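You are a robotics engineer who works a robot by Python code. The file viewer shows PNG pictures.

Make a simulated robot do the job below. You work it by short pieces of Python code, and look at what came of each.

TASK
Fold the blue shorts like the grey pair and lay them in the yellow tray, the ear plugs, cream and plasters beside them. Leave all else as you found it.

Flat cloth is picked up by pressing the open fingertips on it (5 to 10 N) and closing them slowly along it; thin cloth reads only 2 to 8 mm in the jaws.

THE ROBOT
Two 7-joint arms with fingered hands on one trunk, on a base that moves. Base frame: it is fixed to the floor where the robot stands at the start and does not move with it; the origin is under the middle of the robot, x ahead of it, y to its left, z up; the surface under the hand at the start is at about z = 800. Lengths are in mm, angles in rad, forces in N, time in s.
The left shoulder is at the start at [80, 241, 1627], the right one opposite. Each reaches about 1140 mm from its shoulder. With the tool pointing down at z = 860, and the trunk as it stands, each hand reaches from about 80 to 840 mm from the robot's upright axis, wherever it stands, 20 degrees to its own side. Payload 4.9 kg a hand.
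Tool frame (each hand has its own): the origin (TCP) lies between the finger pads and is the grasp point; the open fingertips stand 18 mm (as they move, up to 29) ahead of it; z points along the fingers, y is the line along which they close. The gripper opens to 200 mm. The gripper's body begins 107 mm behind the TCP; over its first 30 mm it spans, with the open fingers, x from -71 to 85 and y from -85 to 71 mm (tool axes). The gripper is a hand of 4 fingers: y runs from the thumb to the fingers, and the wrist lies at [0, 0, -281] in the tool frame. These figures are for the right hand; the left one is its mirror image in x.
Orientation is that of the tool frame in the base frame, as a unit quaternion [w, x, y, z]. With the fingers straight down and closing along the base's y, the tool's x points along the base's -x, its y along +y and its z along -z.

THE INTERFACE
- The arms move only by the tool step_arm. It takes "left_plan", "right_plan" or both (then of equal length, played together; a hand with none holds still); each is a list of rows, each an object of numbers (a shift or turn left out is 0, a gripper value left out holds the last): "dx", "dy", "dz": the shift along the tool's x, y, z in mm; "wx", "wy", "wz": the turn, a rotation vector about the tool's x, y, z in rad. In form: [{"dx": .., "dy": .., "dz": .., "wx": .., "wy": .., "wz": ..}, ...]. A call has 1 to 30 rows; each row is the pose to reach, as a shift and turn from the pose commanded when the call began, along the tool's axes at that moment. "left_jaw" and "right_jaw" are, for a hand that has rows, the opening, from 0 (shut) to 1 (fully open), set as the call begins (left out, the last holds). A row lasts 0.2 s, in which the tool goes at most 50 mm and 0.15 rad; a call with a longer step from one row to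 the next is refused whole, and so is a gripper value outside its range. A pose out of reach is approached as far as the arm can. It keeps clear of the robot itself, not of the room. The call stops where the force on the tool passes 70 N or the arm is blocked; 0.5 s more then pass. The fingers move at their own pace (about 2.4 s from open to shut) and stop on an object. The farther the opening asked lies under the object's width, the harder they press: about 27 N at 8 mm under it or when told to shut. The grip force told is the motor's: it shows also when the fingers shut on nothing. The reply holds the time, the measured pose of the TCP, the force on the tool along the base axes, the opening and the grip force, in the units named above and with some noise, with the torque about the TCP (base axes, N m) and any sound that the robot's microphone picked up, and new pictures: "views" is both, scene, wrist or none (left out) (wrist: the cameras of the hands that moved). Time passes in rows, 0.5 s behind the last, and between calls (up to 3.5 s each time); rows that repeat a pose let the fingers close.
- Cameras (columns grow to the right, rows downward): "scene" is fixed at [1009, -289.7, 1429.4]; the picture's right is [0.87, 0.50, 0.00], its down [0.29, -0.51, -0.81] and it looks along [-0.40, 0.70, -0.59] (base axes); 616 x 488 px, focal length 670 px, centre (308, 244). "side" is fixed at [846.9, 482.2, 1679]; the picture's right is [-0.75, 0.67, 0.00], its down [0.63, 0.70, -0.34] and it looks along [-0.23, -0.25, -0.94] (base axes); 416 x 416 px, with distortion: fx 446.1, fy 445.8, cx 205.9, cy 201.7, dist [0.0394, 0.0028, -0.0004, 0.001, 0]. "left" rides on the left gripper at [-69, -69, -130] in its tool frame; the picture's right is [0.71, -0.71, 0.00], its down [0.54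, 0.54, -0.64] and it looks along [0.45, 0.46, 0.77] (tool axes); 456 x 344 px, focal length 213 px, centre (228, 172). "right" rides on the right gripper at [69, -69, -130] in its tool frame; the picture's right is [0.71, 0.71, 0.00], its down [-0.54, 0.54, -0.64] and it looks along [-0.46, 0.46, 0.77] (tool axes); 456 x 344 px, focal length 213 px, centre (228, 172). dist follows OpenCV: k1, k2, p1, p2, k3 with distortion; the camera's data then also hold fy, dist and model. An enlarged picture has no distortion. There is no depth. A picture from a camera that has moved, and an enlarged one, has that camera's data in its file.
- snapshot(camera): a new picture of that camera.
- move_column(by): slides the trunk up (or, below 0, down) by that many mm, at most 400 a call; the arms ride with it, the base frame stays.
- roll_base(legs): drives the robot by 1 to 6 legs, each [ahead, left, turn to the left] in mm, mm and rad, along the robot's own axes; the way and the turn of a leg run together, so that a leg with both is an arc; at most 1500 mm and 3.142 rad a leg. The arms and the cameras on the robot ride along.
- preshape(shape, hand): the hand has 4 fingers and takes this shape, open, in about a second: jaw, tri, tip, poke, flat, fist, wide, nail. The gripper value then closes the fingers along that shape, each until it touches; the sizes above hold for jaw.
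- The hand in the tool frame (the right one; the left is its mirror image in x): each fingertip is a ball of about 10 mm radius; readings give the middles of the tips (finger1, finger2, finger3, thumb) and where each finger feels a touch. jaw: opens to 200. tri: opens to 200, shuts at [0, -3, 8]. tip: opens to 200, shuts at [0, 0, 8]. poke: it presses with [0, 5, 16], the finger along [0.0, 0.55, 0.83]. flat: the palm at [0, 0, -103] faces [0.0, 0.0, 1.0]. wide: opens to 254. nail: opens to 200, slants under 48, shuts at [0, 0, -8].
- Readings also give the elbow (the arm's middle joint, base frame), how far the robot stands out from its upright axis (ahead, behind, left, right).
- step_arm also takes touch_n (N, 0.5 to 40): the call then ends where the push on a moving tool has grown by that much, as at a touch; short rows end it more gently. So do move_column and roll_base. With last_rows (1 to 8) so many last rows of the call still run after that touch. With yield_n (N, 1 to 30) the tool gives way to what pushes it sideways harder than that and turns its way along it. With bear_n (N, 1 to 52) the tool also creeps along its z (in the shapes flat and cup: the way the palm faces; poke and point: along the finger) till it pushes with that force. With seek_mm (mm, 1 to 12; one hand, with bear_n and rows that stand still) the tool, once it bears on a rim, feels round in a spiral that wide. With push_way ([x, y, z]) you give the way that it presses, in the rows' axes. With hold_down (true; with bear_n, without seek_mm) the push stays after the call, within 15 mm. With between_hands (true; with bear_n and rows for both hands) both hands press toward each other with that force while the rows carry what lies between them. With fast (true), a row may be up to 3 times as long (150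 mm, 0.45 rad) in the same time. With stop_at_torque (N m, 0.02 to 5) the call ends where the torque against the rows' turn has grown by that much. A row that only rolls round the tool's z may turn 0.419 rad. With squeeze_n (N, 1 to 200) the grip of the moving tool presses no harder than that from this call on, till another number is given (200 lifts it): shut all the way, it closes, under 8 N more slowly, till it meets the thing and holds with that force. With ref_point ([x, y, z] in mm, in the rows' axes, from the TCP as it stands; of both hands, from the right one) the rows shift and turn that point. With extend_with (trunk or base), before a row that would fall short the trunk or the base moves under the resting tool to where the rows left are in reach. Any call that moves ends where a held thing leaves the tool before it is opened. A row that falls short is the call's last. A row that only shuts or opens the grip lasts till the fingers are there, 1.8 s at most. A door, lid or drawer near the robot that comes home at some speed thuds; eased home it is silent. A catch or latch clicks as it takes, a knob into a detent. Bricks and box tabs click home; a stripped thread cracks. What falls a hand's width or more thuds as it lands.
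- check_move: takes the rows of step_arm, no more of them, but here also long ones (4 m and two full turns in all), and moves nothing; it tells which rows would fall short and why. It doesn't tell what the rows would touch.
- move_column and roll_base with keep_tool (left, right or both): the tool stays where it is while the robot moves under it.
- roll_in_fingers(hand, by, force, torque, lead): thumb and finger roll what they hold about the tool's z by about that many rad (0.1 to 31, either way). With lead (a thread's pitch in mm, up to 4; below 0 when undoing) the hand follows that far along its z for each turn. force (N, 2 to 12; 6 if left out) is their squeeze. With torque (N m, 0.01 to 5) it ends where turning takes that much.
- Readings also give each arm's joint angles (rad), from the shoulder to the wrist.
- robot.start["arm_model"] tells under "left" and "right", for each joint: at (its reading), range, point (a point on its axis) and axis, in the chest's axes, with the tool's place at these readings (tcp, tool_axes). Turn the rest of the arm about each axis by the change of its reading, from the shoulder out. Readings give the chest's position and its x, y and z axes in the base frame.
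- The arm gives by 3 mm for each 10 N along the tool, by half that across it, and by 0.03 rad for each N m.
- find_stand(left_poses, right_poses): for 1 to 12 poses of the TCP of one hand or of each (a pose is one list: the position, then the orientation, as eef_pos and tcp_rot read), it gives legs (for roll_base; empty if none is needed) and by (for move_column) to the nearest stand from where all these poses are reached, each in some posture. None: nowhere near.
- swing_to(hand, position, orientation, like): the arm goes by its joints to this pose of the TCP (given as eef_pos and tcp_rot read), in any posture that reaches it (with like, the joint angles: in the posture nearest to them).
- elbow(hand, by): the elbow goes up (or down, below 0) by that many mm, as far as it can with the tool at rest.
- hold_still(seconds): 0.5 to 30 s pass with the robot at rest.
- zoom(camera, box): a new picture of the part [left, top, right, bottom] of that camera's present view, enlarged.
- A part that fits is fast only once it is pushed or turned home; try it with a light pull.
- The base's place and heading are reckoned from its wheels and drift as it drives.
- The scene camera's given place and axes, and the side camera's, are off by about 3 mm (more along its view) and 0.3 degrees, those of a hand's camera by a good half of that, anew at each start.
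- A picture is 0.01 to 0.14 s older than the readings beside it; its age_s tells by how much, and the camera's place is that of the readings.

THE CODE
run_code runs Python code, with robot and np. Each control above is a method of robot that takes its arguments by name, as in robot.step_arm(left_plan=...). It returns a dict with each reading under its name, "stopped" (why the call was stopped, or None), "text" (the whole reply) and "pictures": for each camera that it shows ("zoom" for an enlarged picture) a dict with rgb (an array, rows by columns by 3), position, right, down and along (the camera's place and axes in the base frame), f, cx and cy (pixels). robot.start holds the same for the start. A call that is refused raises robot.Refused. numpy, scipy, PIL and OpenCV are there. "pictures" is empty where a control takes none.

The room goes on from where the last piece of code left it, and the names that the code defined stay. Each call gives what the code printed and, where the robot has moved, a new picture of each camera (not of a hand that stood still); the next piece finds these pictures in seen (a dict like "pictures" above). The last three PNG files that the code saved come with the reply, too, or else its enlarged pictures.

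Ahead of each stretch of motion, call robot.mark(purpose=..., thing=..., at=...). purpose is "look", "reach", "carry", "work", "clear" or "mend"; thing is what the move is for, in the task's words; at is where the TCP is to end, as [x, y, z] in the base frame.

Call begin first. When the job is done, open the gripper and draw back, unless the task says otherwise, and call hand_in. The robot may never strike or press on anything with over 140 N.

Request:
begin()

```text
The code runs in /workdir/runs/start0.
time: 0.0
left_eef_pos: [532.1, 421.1, 1039.8]
left_tcp_rot: [-0.001, 0.0, 1.0, -0.001]
left_force: [-1.3, -0.6, -0.4]
left_ft_torque: [-0.02, 0.0, -0.01]
left_opening: 199.9
left_grasp_force: 0.1
left_shape: jaw
left_fingertips: [[-109.3, -0.3, 8.6], [-0.2, 109.7, 8.4], [110.0, 0.3, 7.3], [-0.5, -110.8, 8.4]]
left_joint angles: [0.298, 0.11, 0.089, 1.894, -0.01, -2.0, 1.18]
left_elbow: [165.2, 271.9, 1187.3]
right_eef_pos: [587.3, 6.6, 1031.8]
right_tcp_rot: [-0.001, 0.0, 1.0, -0.001]
right_force: [1.0, -0.1, 0.4]
right_ft_torque: [0.04, 0.0, -0.01]
right_opening: 199.9
right_grasp_force: 0.0
right_shape: jaw
right_fingertips: [[109.2, 0.0, 8.2], [-0.2, 109.6, 7.6], [-109.3, -0.1, 7.6], [0.1, -109.2, 7.5]]
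right_joint angles: [-0.262, 0.278, -0.237, 1.662, 0.068, -1.927, -1.056]
right_elbow: [233.0, -190.7, 1209.0]
trunk travel left (down, up): [-645.0, 195.0]
robot x, y, heading: [0.9, -0.7, -0.006]
stands out: [707.0, 300.0, 542.0, 335.0]
chest position: [6.2, 0.8, 1626.5]
chest axes: [[1.0, 0.0, -0.0034], [0.0, 1.0, -0.0011], [0.0034, 0.0011, 1.0]]
at 0 s; pictures: scene, right, left, side
```

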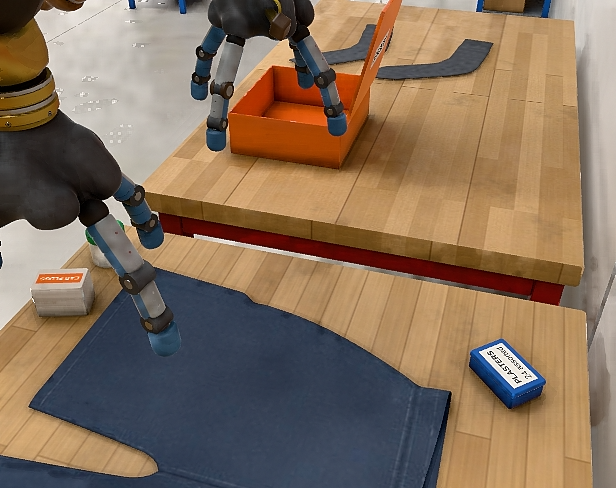

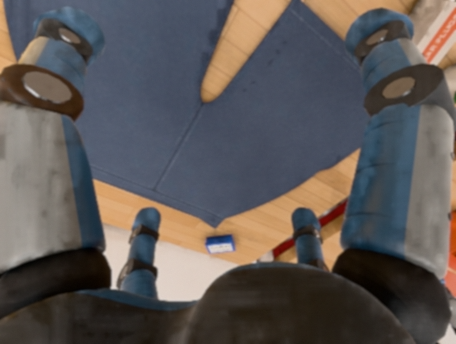

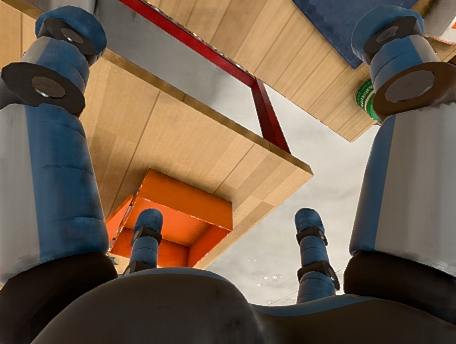

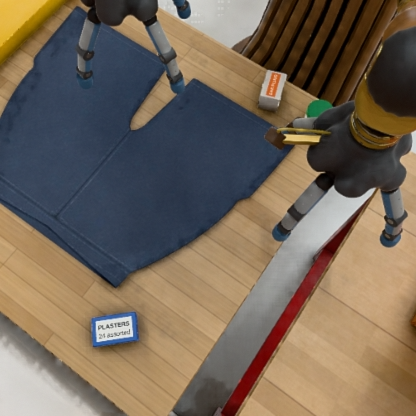

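```python
import numpy as np, cv2
from PIL import Image
print(robot.start.keys())
for k,v in robot.start['pictures'].items():
    print(k, {a:(b if a!='rgb' else b.shape) for a,b in v.items()})
print(robot.start['arm_model'])
def save(p,name,s=2):
    im=Image.fromarray(np.asarray(p['rgb']).astype(np.uint8))
    im=im.resize((int(im.width*s),int(im.height*s)),Image.LANCZOS); im.save(name)
P=robot.start['pictures']
save(P['scene'],'a.png');save(P['side'],'b.png',2.5);save(P['right'],'c.png',2.5)
```

```text
dict_keys(['stopped', 'text', 'time', 'left_eef_pos', 'left_tcp_rot', 'left_force', 'left_ft_torque', 'left_opening', 'left_grasp_force', 'left_shape', 'left_fingertips', 'left_joint angles', 'left_elbow', 'right_eef_pos', 'right_tcp_rot', 'right_force', 'right_ft_torque', 'right_opening', 'right_grasp_force', 'right_shape', 'right_fingertips', 'right_joint angles', 'right_elbow', 'trunk travel left (down, up)', 'robot x, y, heading', 'stands out', 'chest position', 'chest axes', 'pictures', 'arm_model'])
scene {'position': array([1009. , -289.7, 1429.4]), 'right': array([0.8663, 0.4996, 0.    ]), 'down': array([ 0.2934, -0.5087, -0.8094]), 'along': array([-0.4044,  0.7012, -0.5872]), 'f': 670.4, 'cx': 308.0, 'cy': 244.0, 'age_s': 0.064, 'rgb': (488, 616, 3)}
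right {'position': array([ 519.7,  -62. , 1160.9]), 'right': array([-7.076e-01,  7.066e-01, -5.000e-04]), 'down': array([0.5418, 0.543 , 0.6416]), 'along': array([ 0.4536,  0.4537, -0.7671]), 'f': 212.7, 'cx': 228.0, 'cy': 172.0, 'age_s': 0.039, 'rgb': (344, 456, 3)}
left {'position': array([ 600.9,  351.5, 1167.9]), 'right': array([-0.707 , -0.7072,  0.0034]), 'down': array([-0.5396,  0.5426,  0.6437]), 'along': array([-0.4571,  0.4533, -0.7652]), 'f': 212.7, 'cx': 228.0, 'cy': 172.0, 'age_s': 0.032, 'rgb': (344, 456, 3)}
side {'position': array([ 846.9,  482.2, 1679. ]), 'right': array([-0.7455,  0.6665,  0.    ]), 'down': array([ 0.6272,  0.7016, -0.3383]), 'along': array([-0.2254, -0.2522, -0.9411]), 'f': 446.1, 'cx': 205.9, 'cy': 201.7, 'fy': 445.8, 'dist': array([ 0.0394,  0.0028, -0.0004,  0.001 ,  0.    ]), 'model': 'radial', 'age_s': 0.09, 'rgb': (416, 416, 3)}
{'left': {'at': [0.29758, 0.10943, 0.08971, 1.89386, -0.00995, -2.00067, 1.17984], 'range': [[-1.8675, 1.8675], [-1.15192, 2.16421], [-2.56563, 2.56563], [0.03491, 2.56563], [-2.86234, 2.86234], [-2.00713, 2.00713], [-3.00197, 3.00197]], 'point': [[74.2, 239.0, 111.0], [74.5, 239.1, 0.7], [89.0, 243.5, -132.6], [160.8, 269.5, -439.0], [287.8, 321.4, -420.8], [523.1, 418.5, -302.4], [523.5, 418.6, -372.4]], 'axis': [[-0.0034, -0.0011, 1.0], [0.2932, -0.956, -0.0001], [-0.1078, -0.0332, 0.9936], [0.3772, -0.9261, 0.01], [-0.838, -0.3459, -0.422], [0.3811, -0.9245, 0.001], [-0.0057, -0.0012, 1.0]], 'slides': [False, False, False, False, False, False, False], 'tcp': [524.7, 418.9, -583.1], 'tool_axes': [[-1.0, 0.0, -0.0057], [0.0, 1.0, 0.0012], [0.0057, 0.0012, -1.0]]}, 'right': {'at': [-0.2625, 0.27681, -0.23771, 1.66086, 0.06754, -1.92737, -1.05558], 'range': [[-1.8675, 1.8675], [-1.15192, 2.16421], [-2.56563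, 2.56563], [0.03491, 2.56563], [-2.86234, 2.86234], [-2.00713, 2.00713], [-3.00197, 3.00197]], 'point': [[74.2, -242.9, 110.4], [74.5, -242.8, 0.1], [110.4, -233.1, -128.8], [228.8, -191.1, -418.5], [350.4, -125.5, -410.3], [578.7, 4.0, -310.9], [579.1, 4.1, -380.9]], 'axis': [[0.0034, 0.0011, -1.0], [0.2595, -0.9657, -0.0002], [0.2671, 0.072, -0.961], [0.4707, -0.8799, 0.0649], [0.8135, 0.4613, 0.3542], [0.4927, -0.8702, 0.0017], [0.0057, 0.0013, -1.0]], 'slides': [False, False, False, False, False, False, False], 'tcp': [580.3, 4.3, -591.6], 'tool_axes': [[-1.0, 0.0, -0.0057], [0.0, 1.0, 0.0013], [0.0057, 0.0013, -1.0]]}}
at 0 s; pictures: a.png, b.png, c.png
```

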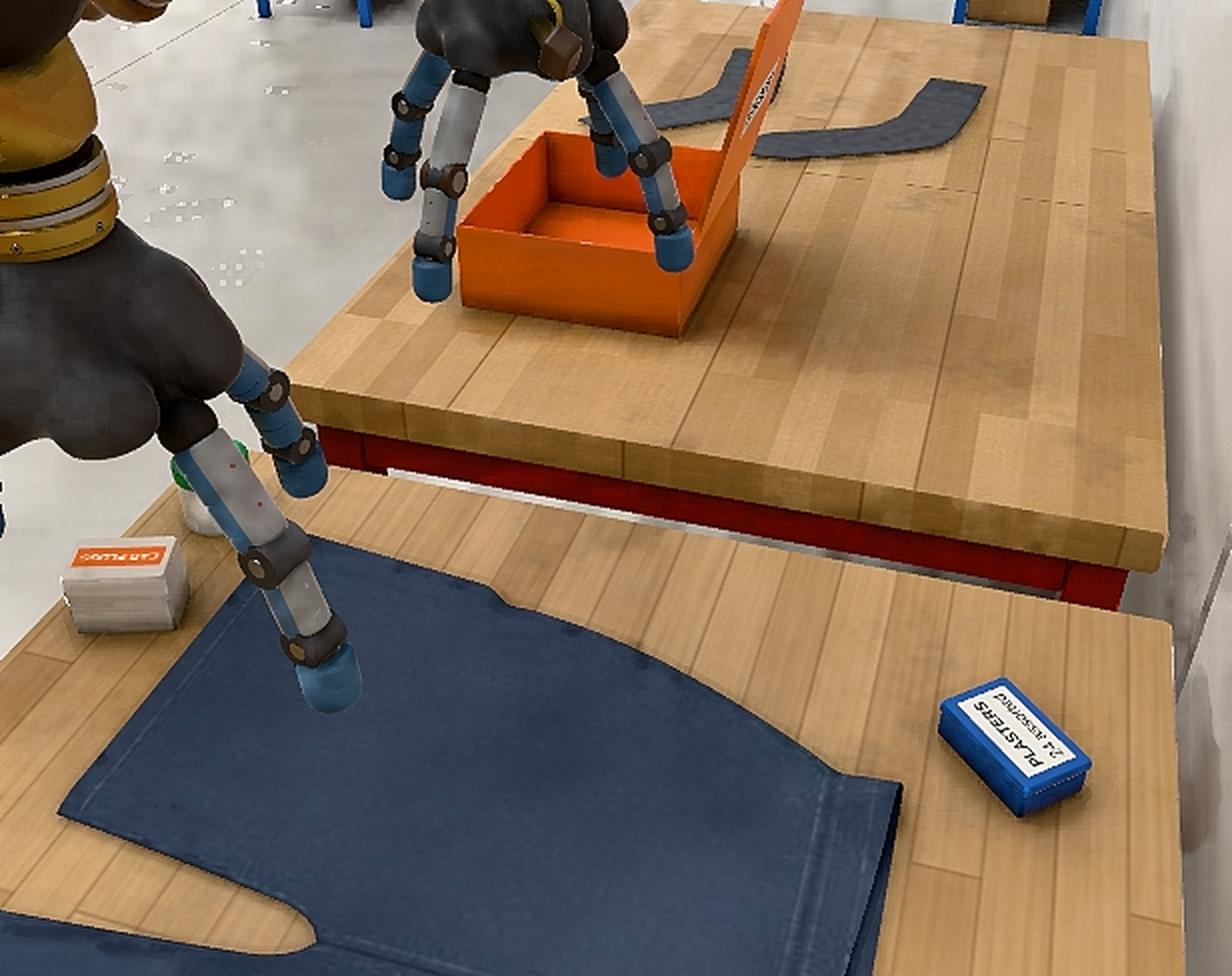

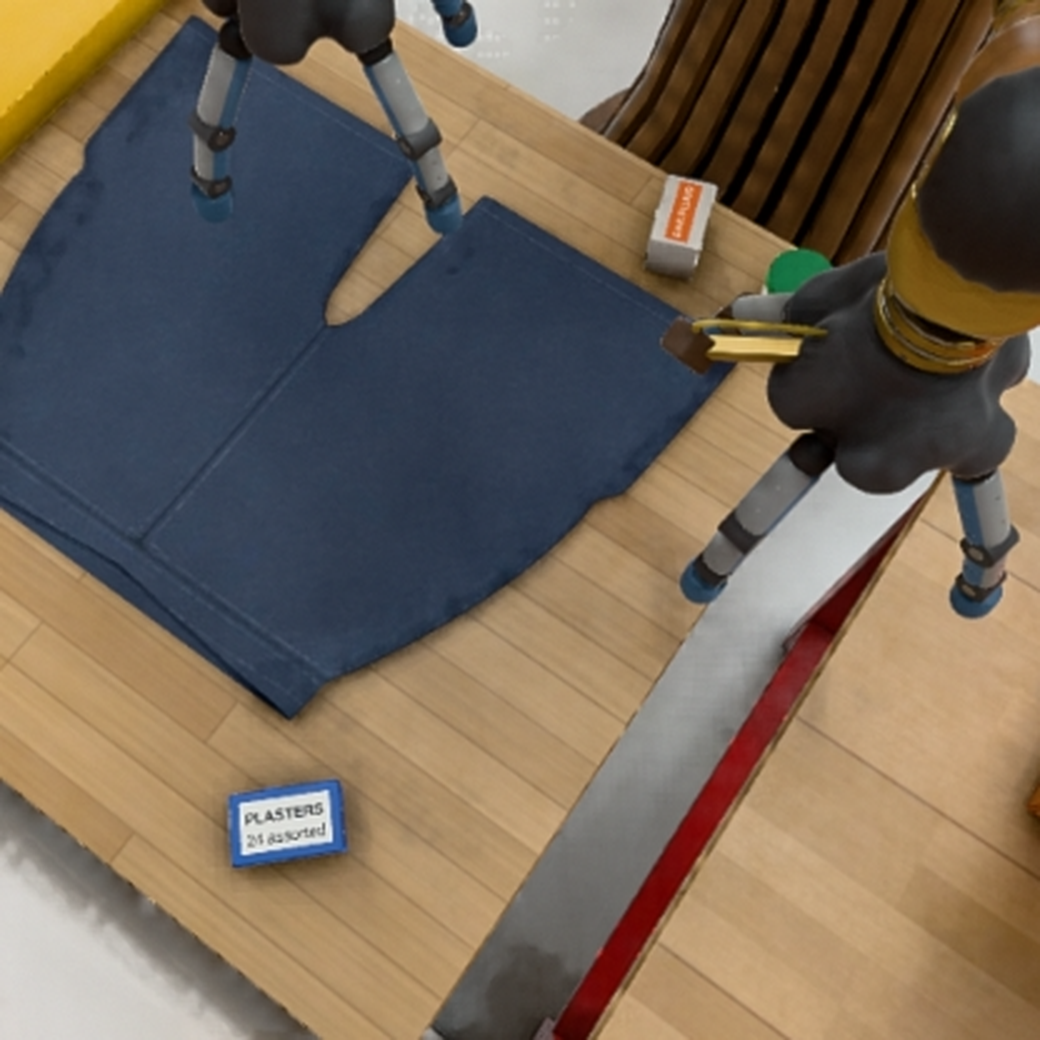

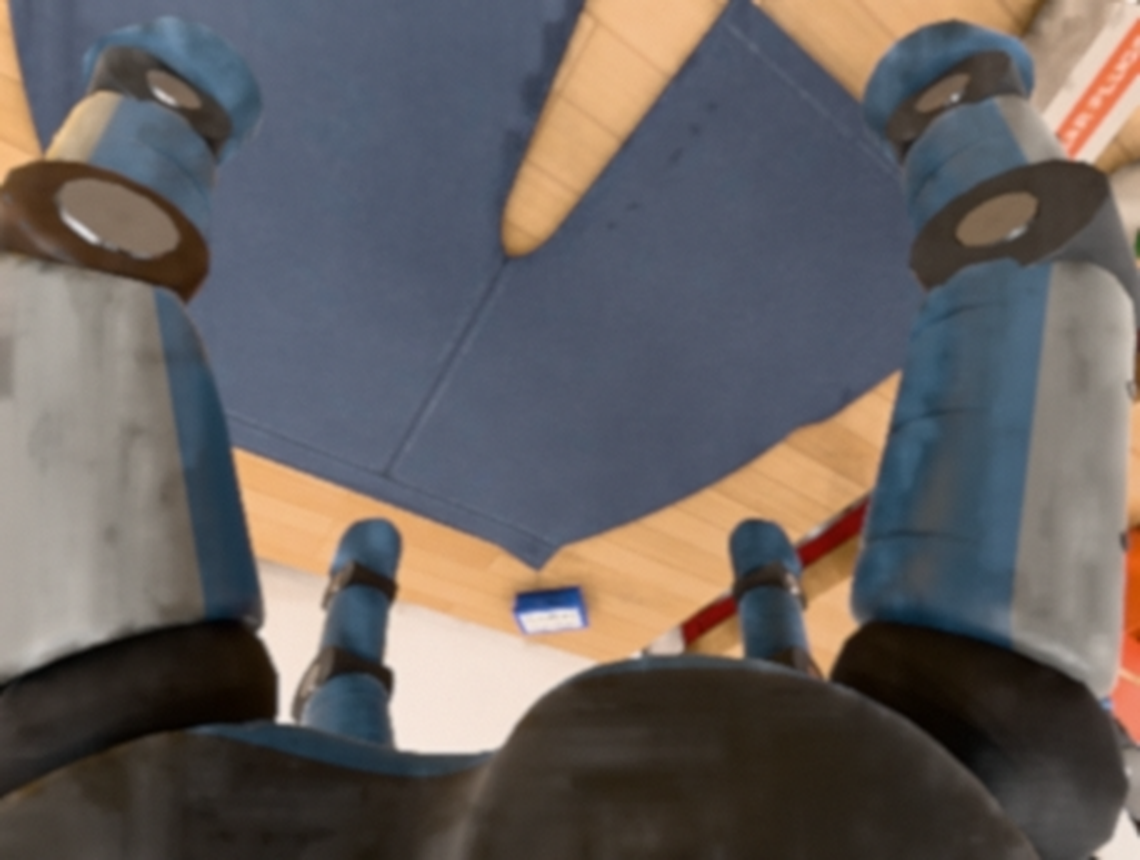

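```python
from scipy.spatial.transform import Rotation as Rot
def proj(p,X):
    X=np.asarray(X,float); d=X-np.asarray(p['position'])
    z=d@np.asarray(p['along']); x=d@np.asarray(p['right'])/z; y=d@np.asarray(p['down'])/z
    if 'dist' in p and p['dist'] is not None:
        k1,k2,p1,p2,k3=p['dist']; r2=x*x+y*y; s=1+k1*r2+k2*r2**2+k3*r2**3
        x,y=x*s+2*p1*x*y+p2*(r2+2*x*x), y*s+p1*(r2+2*y*y)+2*p2*x*y
    return np.stack([p['cx']+p['f']*x,p['cy']+p.get('fy',p['f'])*y],-1),z
def ray(p,u,v):
    x=(u-p['cx'])/p['f']; y=(v-p['cy'])/p.get('fy',p['f'])
    if 'dist' in p and p['dist'] is not None:
        x,y=cv2.undistortPoints(np.array([[[x,y]]],float),np.eye(3),np.array(p['dist'],float))[0,0]
    d=np.asarray(p['along'])+x*np.asarray(p['right'])+y*np.asarray(p['down'])
    return np.asarray(p['position'],float),d/np.linalg.norm(d)
def onz(p,u,v,z=800):
    o,d=ray(p,u,v); return o+d*(z-o[2])/d[2]
def tri(*obs):
    A=np.zeros((3,3));b=np.zeros(3);R=[]
    for p,u,v in obs:
        o,d=ray(p,u,v);M=np.eye(3)-np.outer(d,d);A+=M;b+=M@o;R.append((o,M))
    X=np.linalg.solve(A,b)
    return X.round(1),[round(float(np.linalg.norm(M@(X-o))),1) for o,M in R]
def ortho(p,name=None,xr=(200,1100),yr=(-600,600),z=800,s=1.0,grid=100):
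    # up = +x, left = +y
    H=int((xr[1]-xr[0])*s);W=int((yr[1]-yr[0])*s)
    xs=xr[1]-(np.arange(H)+.5)/s; ys=yr[1]-(np.arange(W)+.5)/s
    X=np.stack([np.repeat(xs[:,None],W,1),np.repeat(ys[None],H,0),np.full((H,W),z)],-1)
    uv,zz=proj(p,X); uv[zz<1]=-100
    im=cv2.remap(np.ascontiguousarray(p['rgb']).astype(np.uint8),(uv[...,0]-.5).astype(np.float32),(uv[...,1]-.5).astype(np.float32),cv2.INTER_CUBIC)
    if grid:
        ov=im.copy()
        for x in range(int(np.ceil(xr[0]/grid))*grid,int(xr[1]),grid):
            r=int((xr[1]-x)*s);cv2.line(ov,(0,r),(W,r),(255,255,255),1)
        for y in range(int(np.ceil(yr[0]/grid))*grid,int(yr[1]),grid):
            c=int((yr[1]-y)*s);cv2.line(ov,(c,0),(c,H),(255,255,255),1)
        im=cv2.addWeighted(im,.7,ov,.3,0)
        for x in range(int(np.ceil(xr[0]/grid))*grid,int(xr[1]),grid):
            r=int((xr[1]-x)*s);cv2.putText(im,str(x),(2,r-2),0,.45,(255,0,0),1)
        for y in range(int(np.ceil(yr[0]/grid))*grid,int(yr[1]),grid):
            c=int((yr[1]-y)*s);cv2.putText(im,str(y),(c+2,12),0,.45,(255,0,0),1)
    if name: Image.fromarray(im).save(name)
    return im
ortho(P['side'],'a.png');ortho(P['scene'],'b.png');ortho(P['right'],'c.png');
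print(tri((P['side'],328/2.5,325/2.5),(P['scene'],317/2,940/2),(P['right'],510/2.5,257/2.5)))
print(tri((P['side'],291/2.5,718/2.5),(P['scene'],903/2,785/2),(P['right'],540/2.5,570/2.5)))
print(tri((P['side'],484/2.5,196/2.5),(P['scene'],58/2,813/2)))
```

```text
(array([648.8,  12. , 806.4]), [1.4, 1.4, 2.4])
(array([886.3, 264.3, 815.3]), [2.6, 2.4, 4.3])
(array([457.8,   4.5, 806.5]), [0.4, 0.4])
at 0 s; pictures: a.png, b.png, c.png
```

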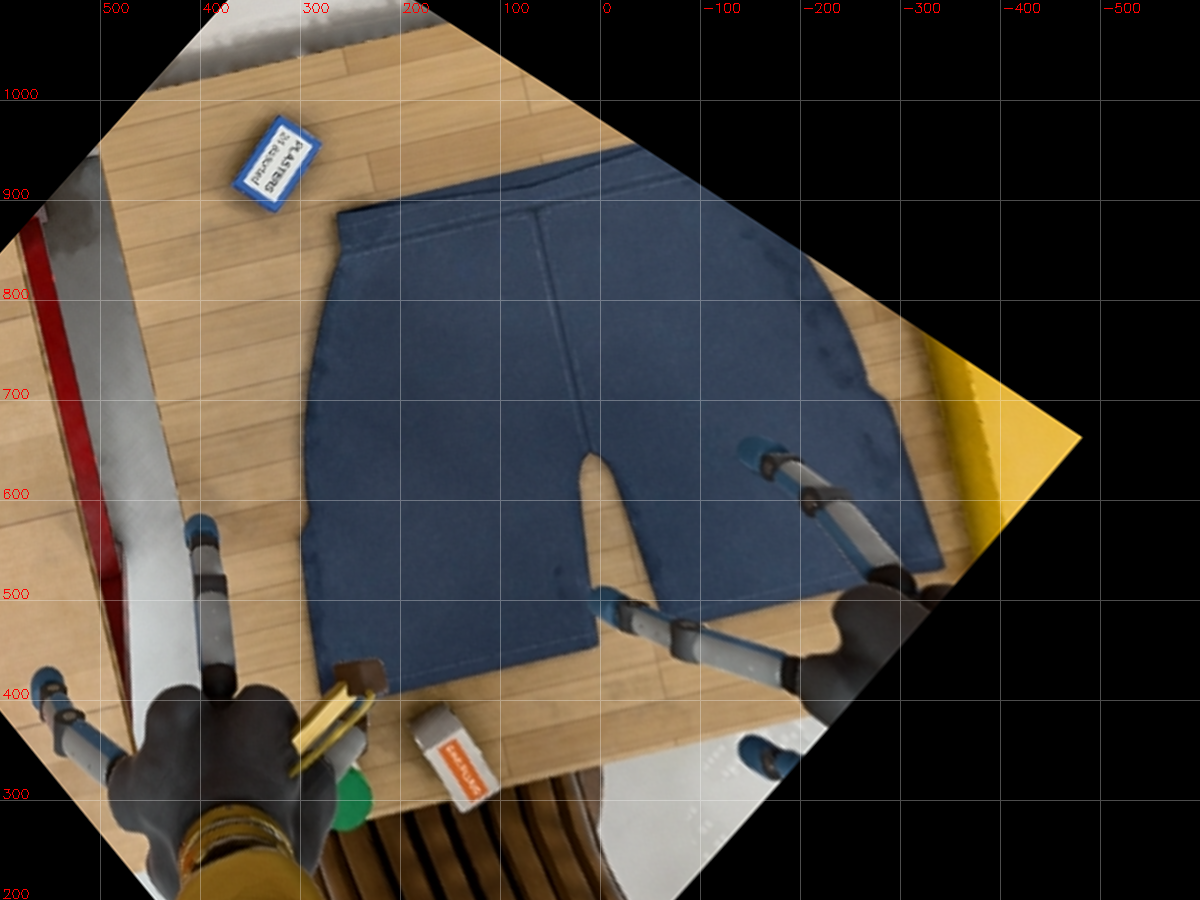

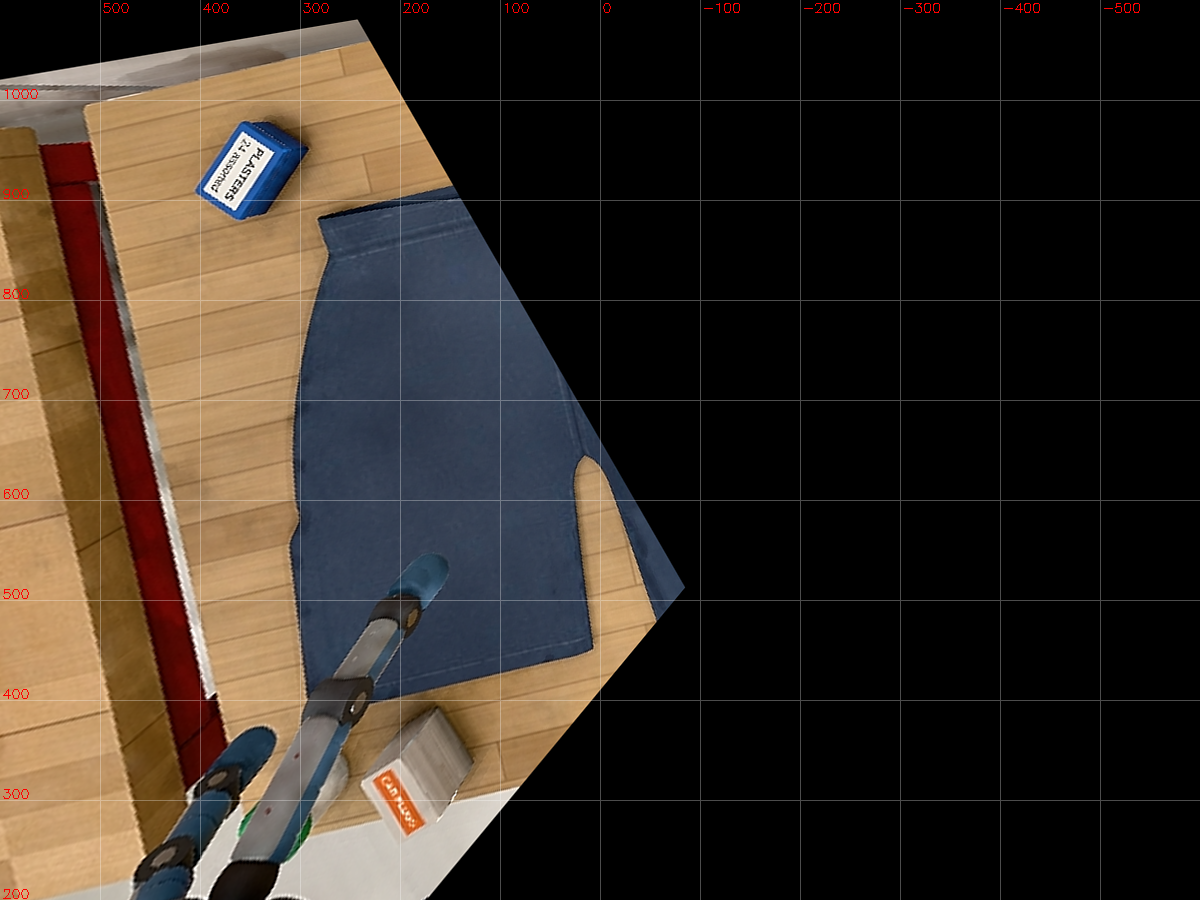

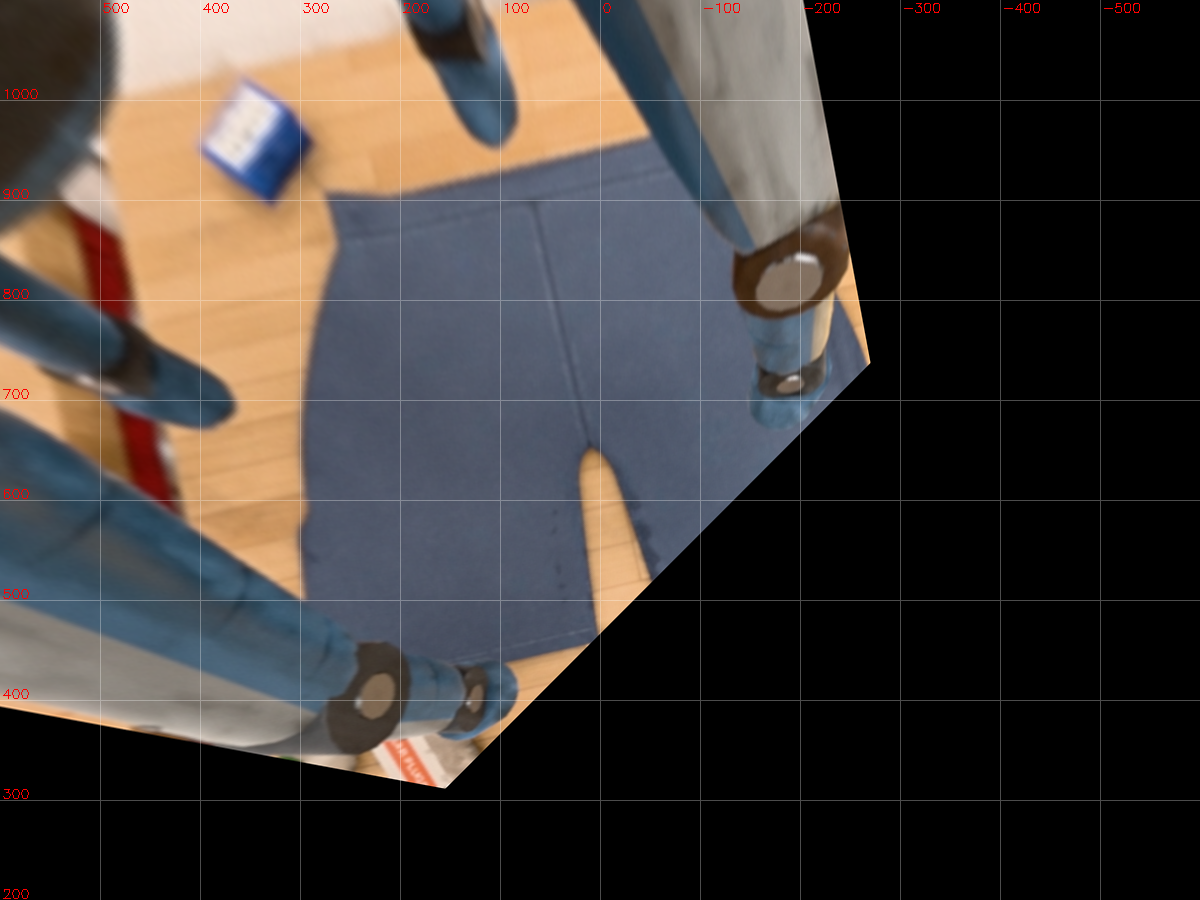

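```python
from scipy.spatial.transform import Slerp
S={'last':robot.start}
def q2R(q): return Rot.from_quat([q[1],q[2],q[3],q[0]])
def R2q(R):
    q=R.as_quat(); return [float(q[3]),float(q[0]),float(q[1]),float(q[2])]
DOWN=q2R([0,0,1,0])
def Rz(deg): return Rot.from_euler('z',deg,degrees=True)
def yaw(deg): return Rz(deg)*DOWN
def pose(h):
    r=S['last']; return np.array(r[h+'_eef_pos'],float),q2R(r[h+'_tcp_rot'])
def rows_from(p0,R0,poses):
    out=[]
    for p,R in poses:
        d=R0.inv().apply(np.asarray(p,float)-p0); w=(R0.inv()*R).as_rotvec()
        out.append(dict(dx=float(d[0]),dy=float(d[1]),dz=float(d[2]),wx=float(w[0]),wy=float(w[1]),wz=float(w[2])))
    return out
def dense(p0,R0,wps,smooth=25):
    # polyline through waypoints with rounded corners
    ps=[np.asarray(p0,float)];Rs=[R0]
    for p,R in wps:
        ps.append(np.asarray(p,float));Rs.append(R if R is not None else Rs[-1])
    cost=[0]
    for i in range(1,len(ps)):
        cost.append(cost[-1]+max(np.linalg.norm(ps[i]-ps[i-1]),(Rs[i-1].inv()*Rs[i]).magnitude()*333,1e-3))
    cost=np.array(cost);ps=np.array(ps)
    sl=Slerp(cost,Rot.concatenate(Rs))
    def f(t):
        s=t*cost[-1]; w=min(smooth,s,cost[-1]-s)
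        ss=np.clip(s+np.linspace(-w,w,11),0,cost[-1])
        return np.array([np.interp(ss,cost,ps[:,k]).mean() for k in range(3)]),sl(min(max(s,0),cost[-1]))
    return f,cost[-1]
def prof(n,a=0.2):
    t=(np.arange(n)+.5)/n; v=np.minimum(1,np.minimum(t/a+.15,(1-t)/a+.15)); s=np.cumsum(v); return s/s[-1]
def brief(r,hs=('left','right')):
    print('t',r['time'],'stopped',r['stopped'])
    for h in hs:
        R=q2R(r[h+'_tcp_rot']); m=(R*DOWN.inv()).as_euler('ZYX',degrees=True)
        print(h,np.round(r[h+'_eef_pos'],1),'ypr',m.round(1),'F',r[h+'_force'],'open',r[h+'_opening'],'gf',r[h+'_grasp_force'],'J',r[h+'_joint angles'])
def plan(left=None,right=None,step=42,n=None,smooth=25,base=None):
    fs={};L=0
    for h,w in(('left',left),('right',right)):
        if w is None: continue
        p0,R0=pose(h) if not base or h not in base else base[h]
        f,c=dense(p0,R0,w,smooth);fs[h]=(f,p0,R0);L=max(L,c)
    if n is None:
        n=1
        while np.diff(np.r_[0,prof(n)]).max()*L>step: n+=1
    return {h+'_plan':rows_from(p0,R0,[f(t) for t in prof(n)]) for h,(f,p0,R0) in fs.items()}
def do(fn,**kw):
    r=fn(**kw);S['last']=r;return r
def go(left=None,right=None,step=42,n=None,smooth=25,base=None,quiet=False,**kw):
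    pl=plan(left,right,step,n,smooth,base)
    r=do(robot.step_arm,**pl,**kw)
    if not quiet: brief(r,[k[:-5] for k in pl])
    return r
def chk(left=None,right=None,step=42,n=None,smooth=25):
    r=robot.check_move(**plan(left,right,step,n,smooth));print(r['text']);return r
w=[([620,-300,1170],yaw(-105))]
chk(right=w)
```

```text
every row is in reach
right fingertips at the last pose, as now bent (base frame): [[647.0, -196.0, 1162.0], [724.0, -329.0, 1162.0], [590.0, -407.0, 1162.0], [512.0, -273.0, 1162.0]]
at 0 s; pictures: scene, side
```

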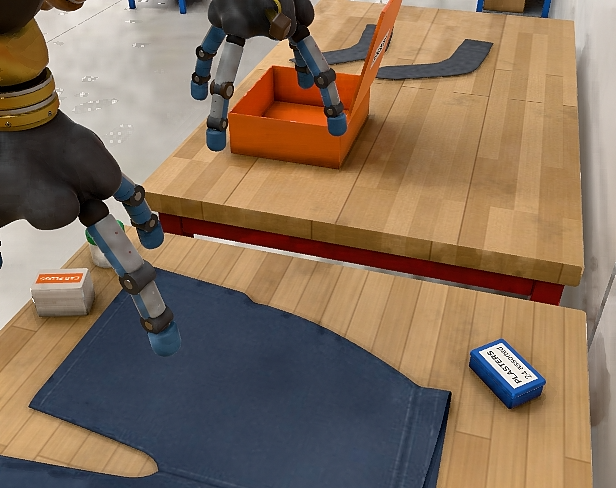

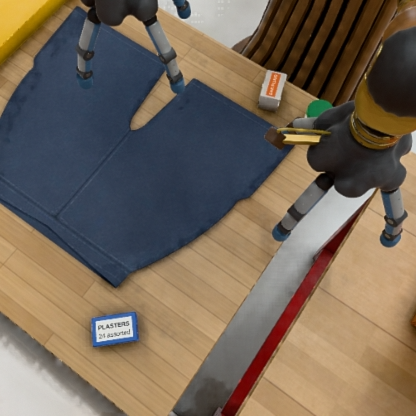

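```python
robot.mark(purpose='look',thing='grey pair and yellow tray',at=[620,-300,1170])
r=go(right=w,views='both')
V1=r['pictures']
save(V1['right'],'a.png',2.5)
ortho(V1['right'],'b.png',xr=(300,1400),yr=(-1300,100),s=.9);
```

```text
t 5.4 stopped None
right [ 617.8 -300.9 1170.5] ypr [-105.1    0.3    0. ] F [0.7, -0.5, -0.3] open 199.9 gf 0.1 J [1.035, 0.737, -1.29, 1.918, 0.796, -2.004, 0.84]
at 5 s; pictures: scene, right, side, a.png, b.png
```

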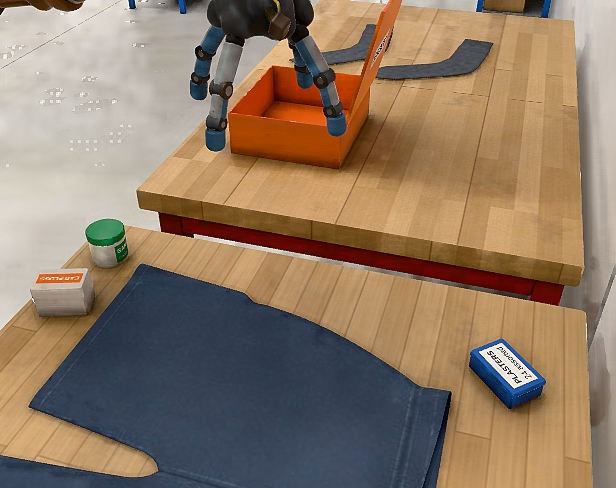

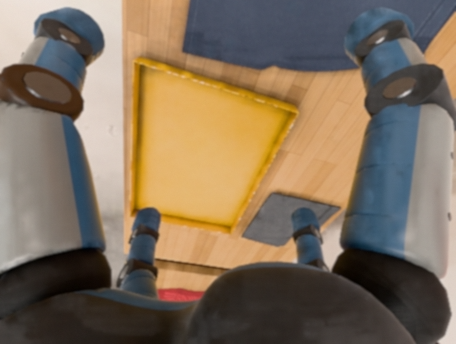

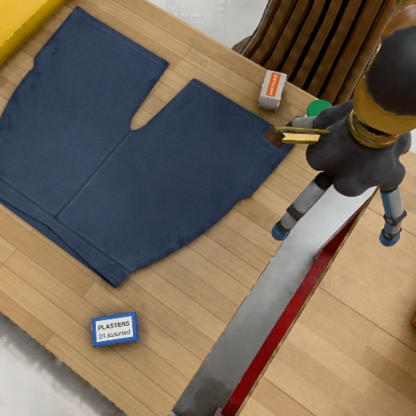

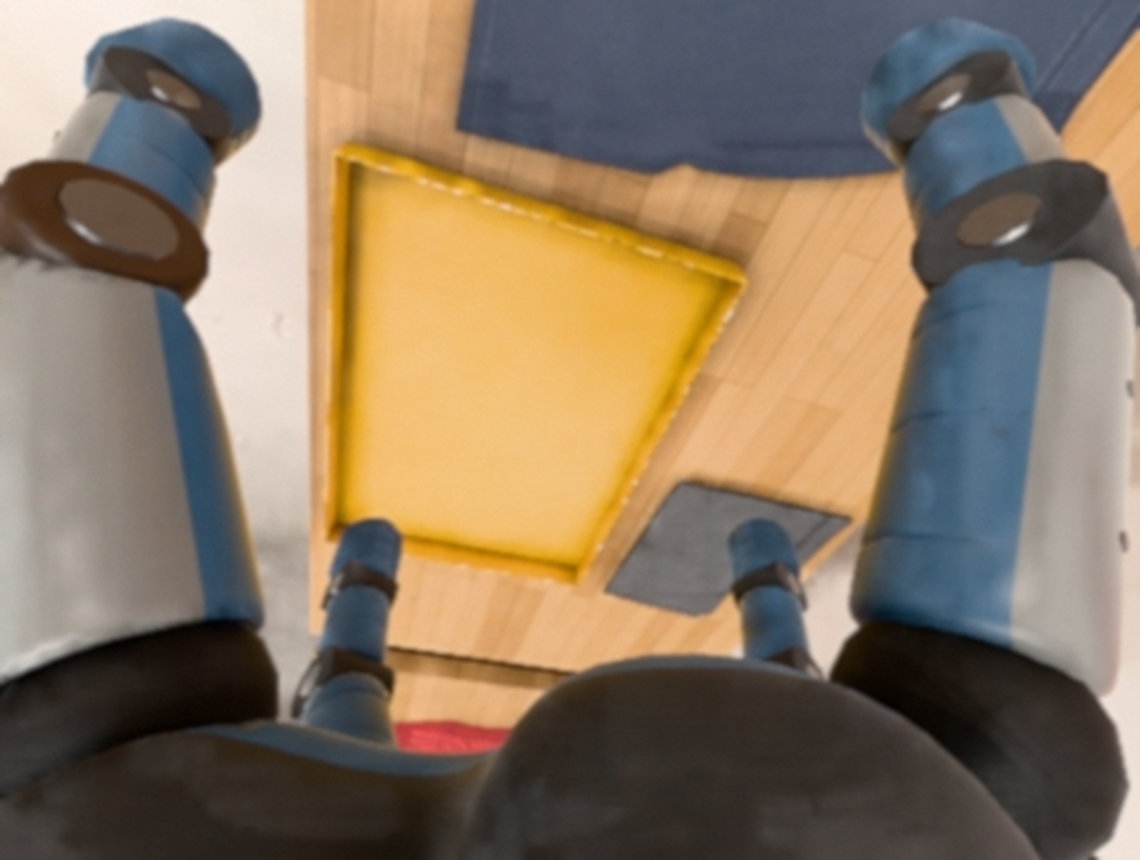

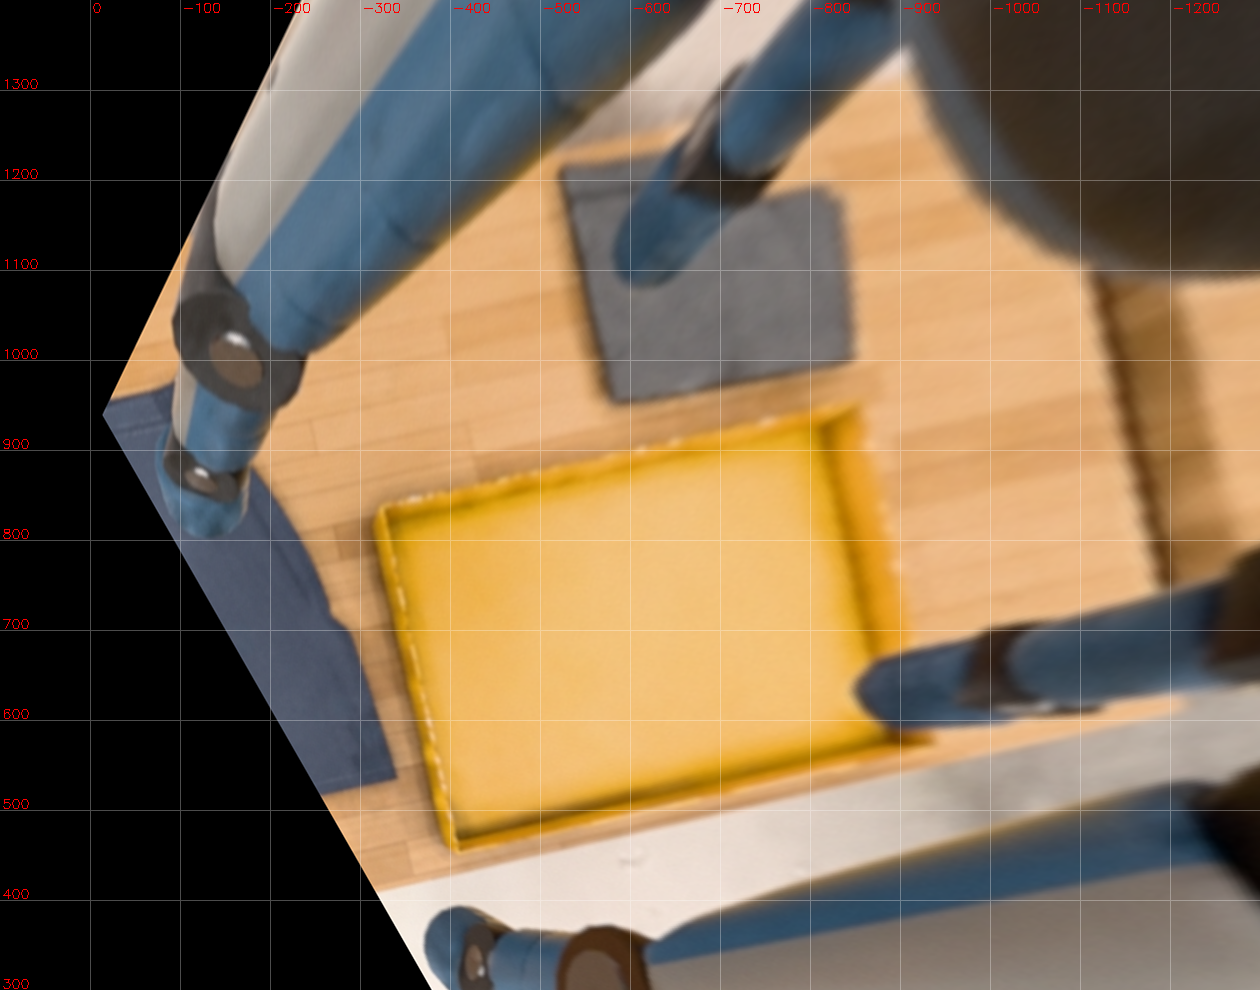

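```python
z=robot.zoom(camera='right',box=[232,165,352,255])
Z1=z['pictures']['zoom']; print({k:(v if k!='rgb' else v.shape) for k,v in Z1.items()})
save(Z1,'a.png',2)
ortho(Z1,'b.png',xr=(880,1280),yr=(-900,-440),z=815,s=2,grid=50);
```

```text
{'position': array([ 569.7, -217. , 1299.5]), 'right': array([0.8676, 0.4972, 0.006 ]), 'down': array([ 0.3788, -0.6688,  0.6397]), 'along': array([ 0.3221, -0.5527, -0.7686]), 'f': 808.1, 'cx': -15.2, 'cy': 27.6, 'age_s': 0.013, 'rgb': (344, 456, 3)}
at 5 s; pictures: a.png, b.png
```

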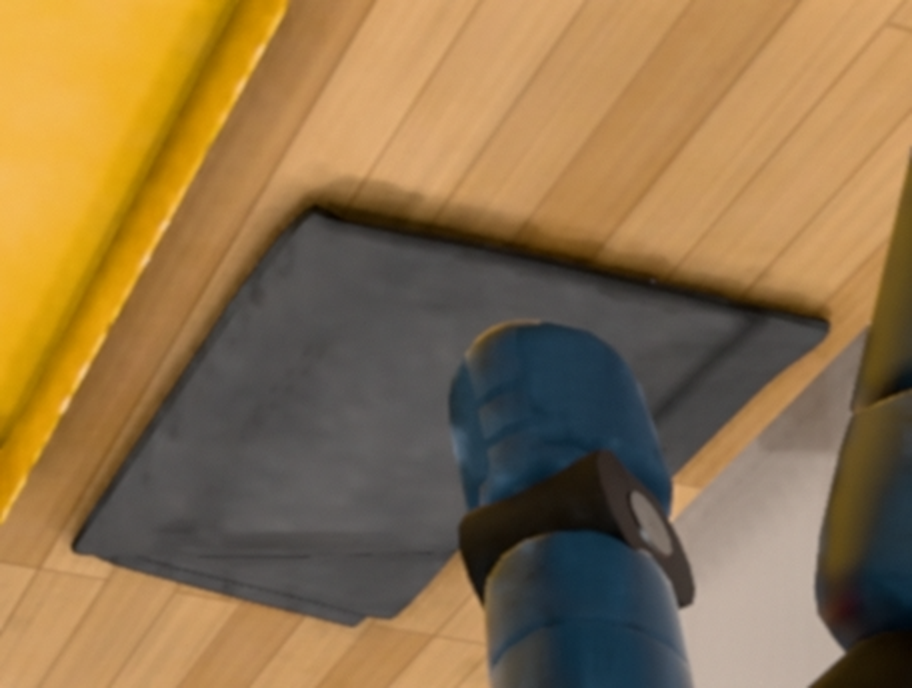

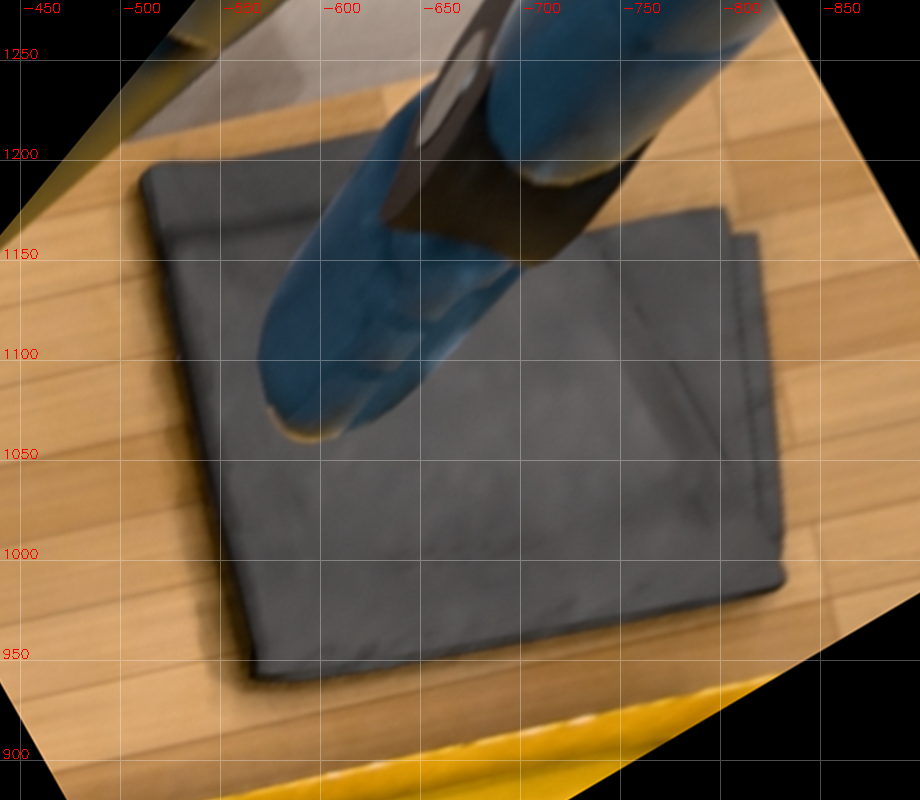

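```python
def zm(cam,box,name=None,s=2,enh=None):
    p=robot.zoom(camera=cam,box=box)['pictures']['zoom']
    if name:
        a=np.asarray(p['rgb']).astype(float)
        if enh: a=np.clip((a-enh[0])/(enh[1]-enh[0]),0,1)*255
        save({'rgb':a},name,s)
    return p
zm('right',[238,200,306,251],'a.png',2.4,(20,140))
zm('right',[280,180,348,231],'b.png',2.4,(20,140))
zm('right',[240,180,308,231],'c.png',2.4,(20,140));
```

```text
at 5 s; pictures: a.png, b.png, c.png
```

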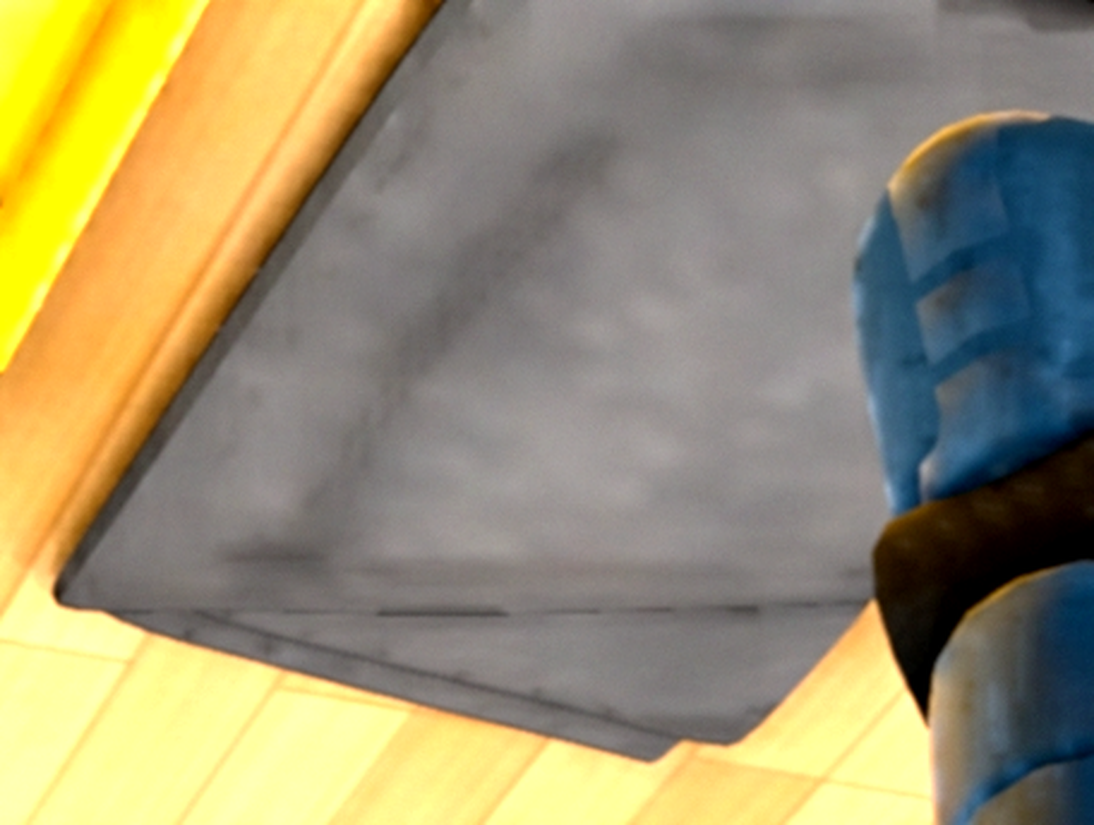

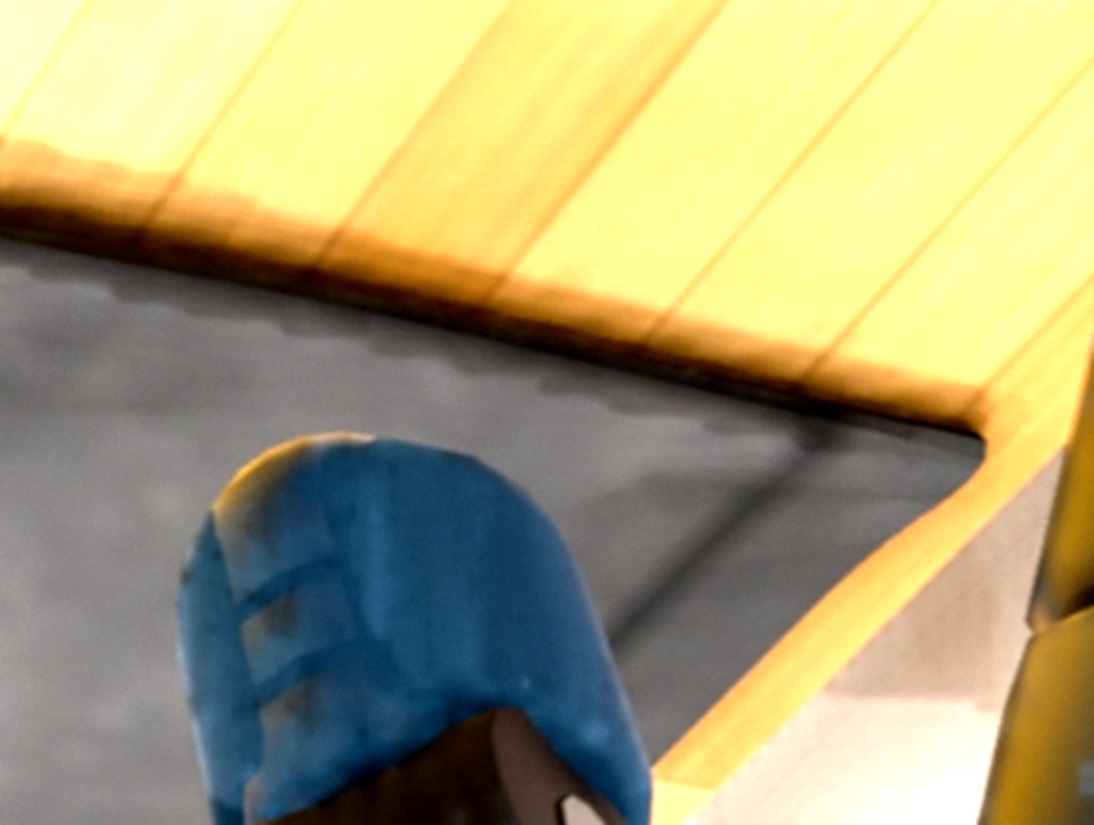

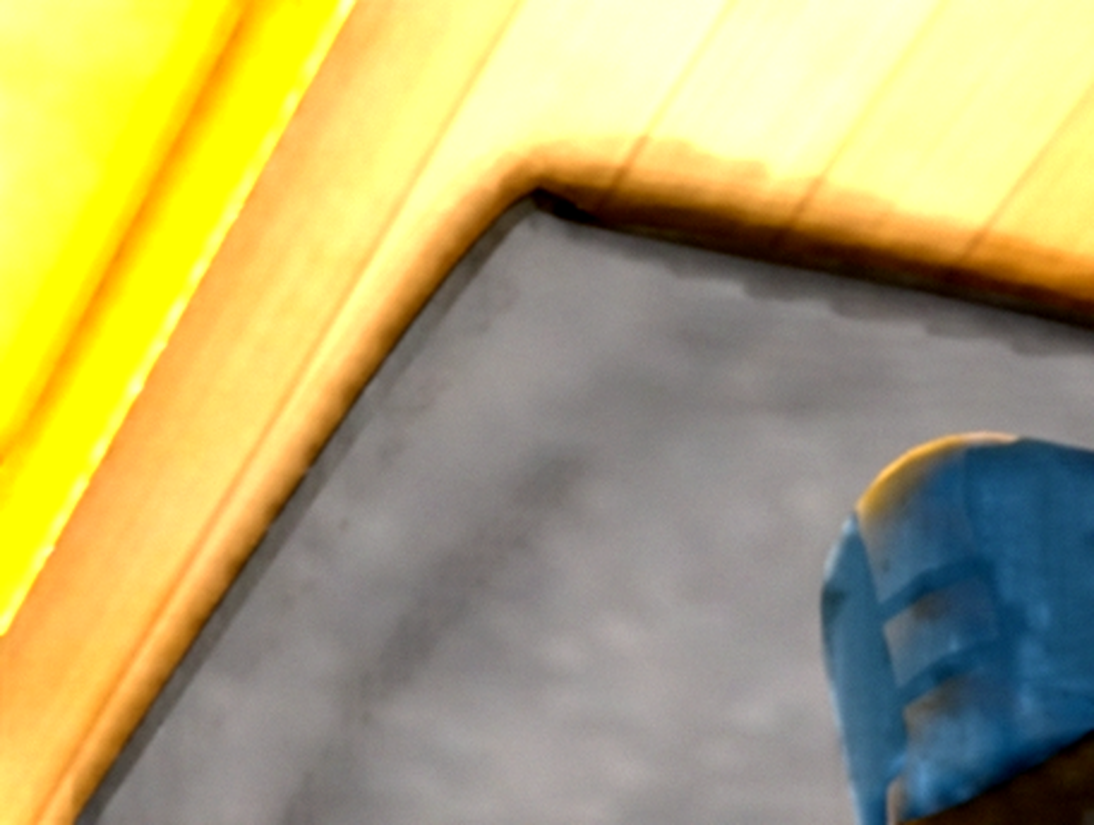

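```python
def tilt(az,deg):
    # lean the fingers toward azimuth az by deg
    a=np.radians(az); return Rot.from_rotvec(np.radians(deg)*np.array([np.sin(a),-np.cos(a),0]))
Rl=tilt(-15,22)*yaw(-60); print(Rl.apply([0,0,1]))
w=[([850,-640,1120],Rl)]
c=chk(right=w)
if 'every row is in reach' in c['text']:
    robot.mark(purpose='look',thing='grey pair',at=[850,-640,1120])
    r=go(right=w,views='wrist'); V2=r['pictures']['right']
    uv,_=proj(V2,[[1197,-512,815],[942,-567,815],[985,-832,815],[1176,-803,815]]);print(uv)
    c0=uv.mean(0); hw=max(np.ptp(uv[:,0])/2,np.ptp(uv[:,1])/2*456/344)+22
    Z2=zm('right',[int(c0[0]-hw),int(c0[1]-hw*344/456),int(c0[0]+hw),int(c0[1]+hw*344/456)],'a.png',2.4,(10,170))
    ortho(Z2,'b.png',xr=(880,1280),yr=(-900,-440),z=815,s=2,grid=50);
```

```text
[ 0.36184218 -0.09695532 -0.92718385]
every row is in reach
right fingertips at the last pose, as now bent (base frame): [[805.0, -548.0, 1084.0], [943.0, -585.0, 1141.0], [904.0, -734.0, 1142.0], [765.0, -697.0, 1084.0]]
t 9.0 stopped None
right [ 852.7 -639.9 1121.5] ypr [-62.2 -15.4  15.8] F [-0.3, -0.5, -0.5] open 199.9 gf 0.0 J [0.99, 1.129, -1.372, 0.976, 1.002, -1.101, -0.536]
[[306.74800004 120.6029418 ]
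 [282.19237163  27.83696334]
 [157.61787979  81.53316484]
 [201.87453517 133.18728674]]
at 9 s; pictures: scene, right, side, a.png, b.png
```

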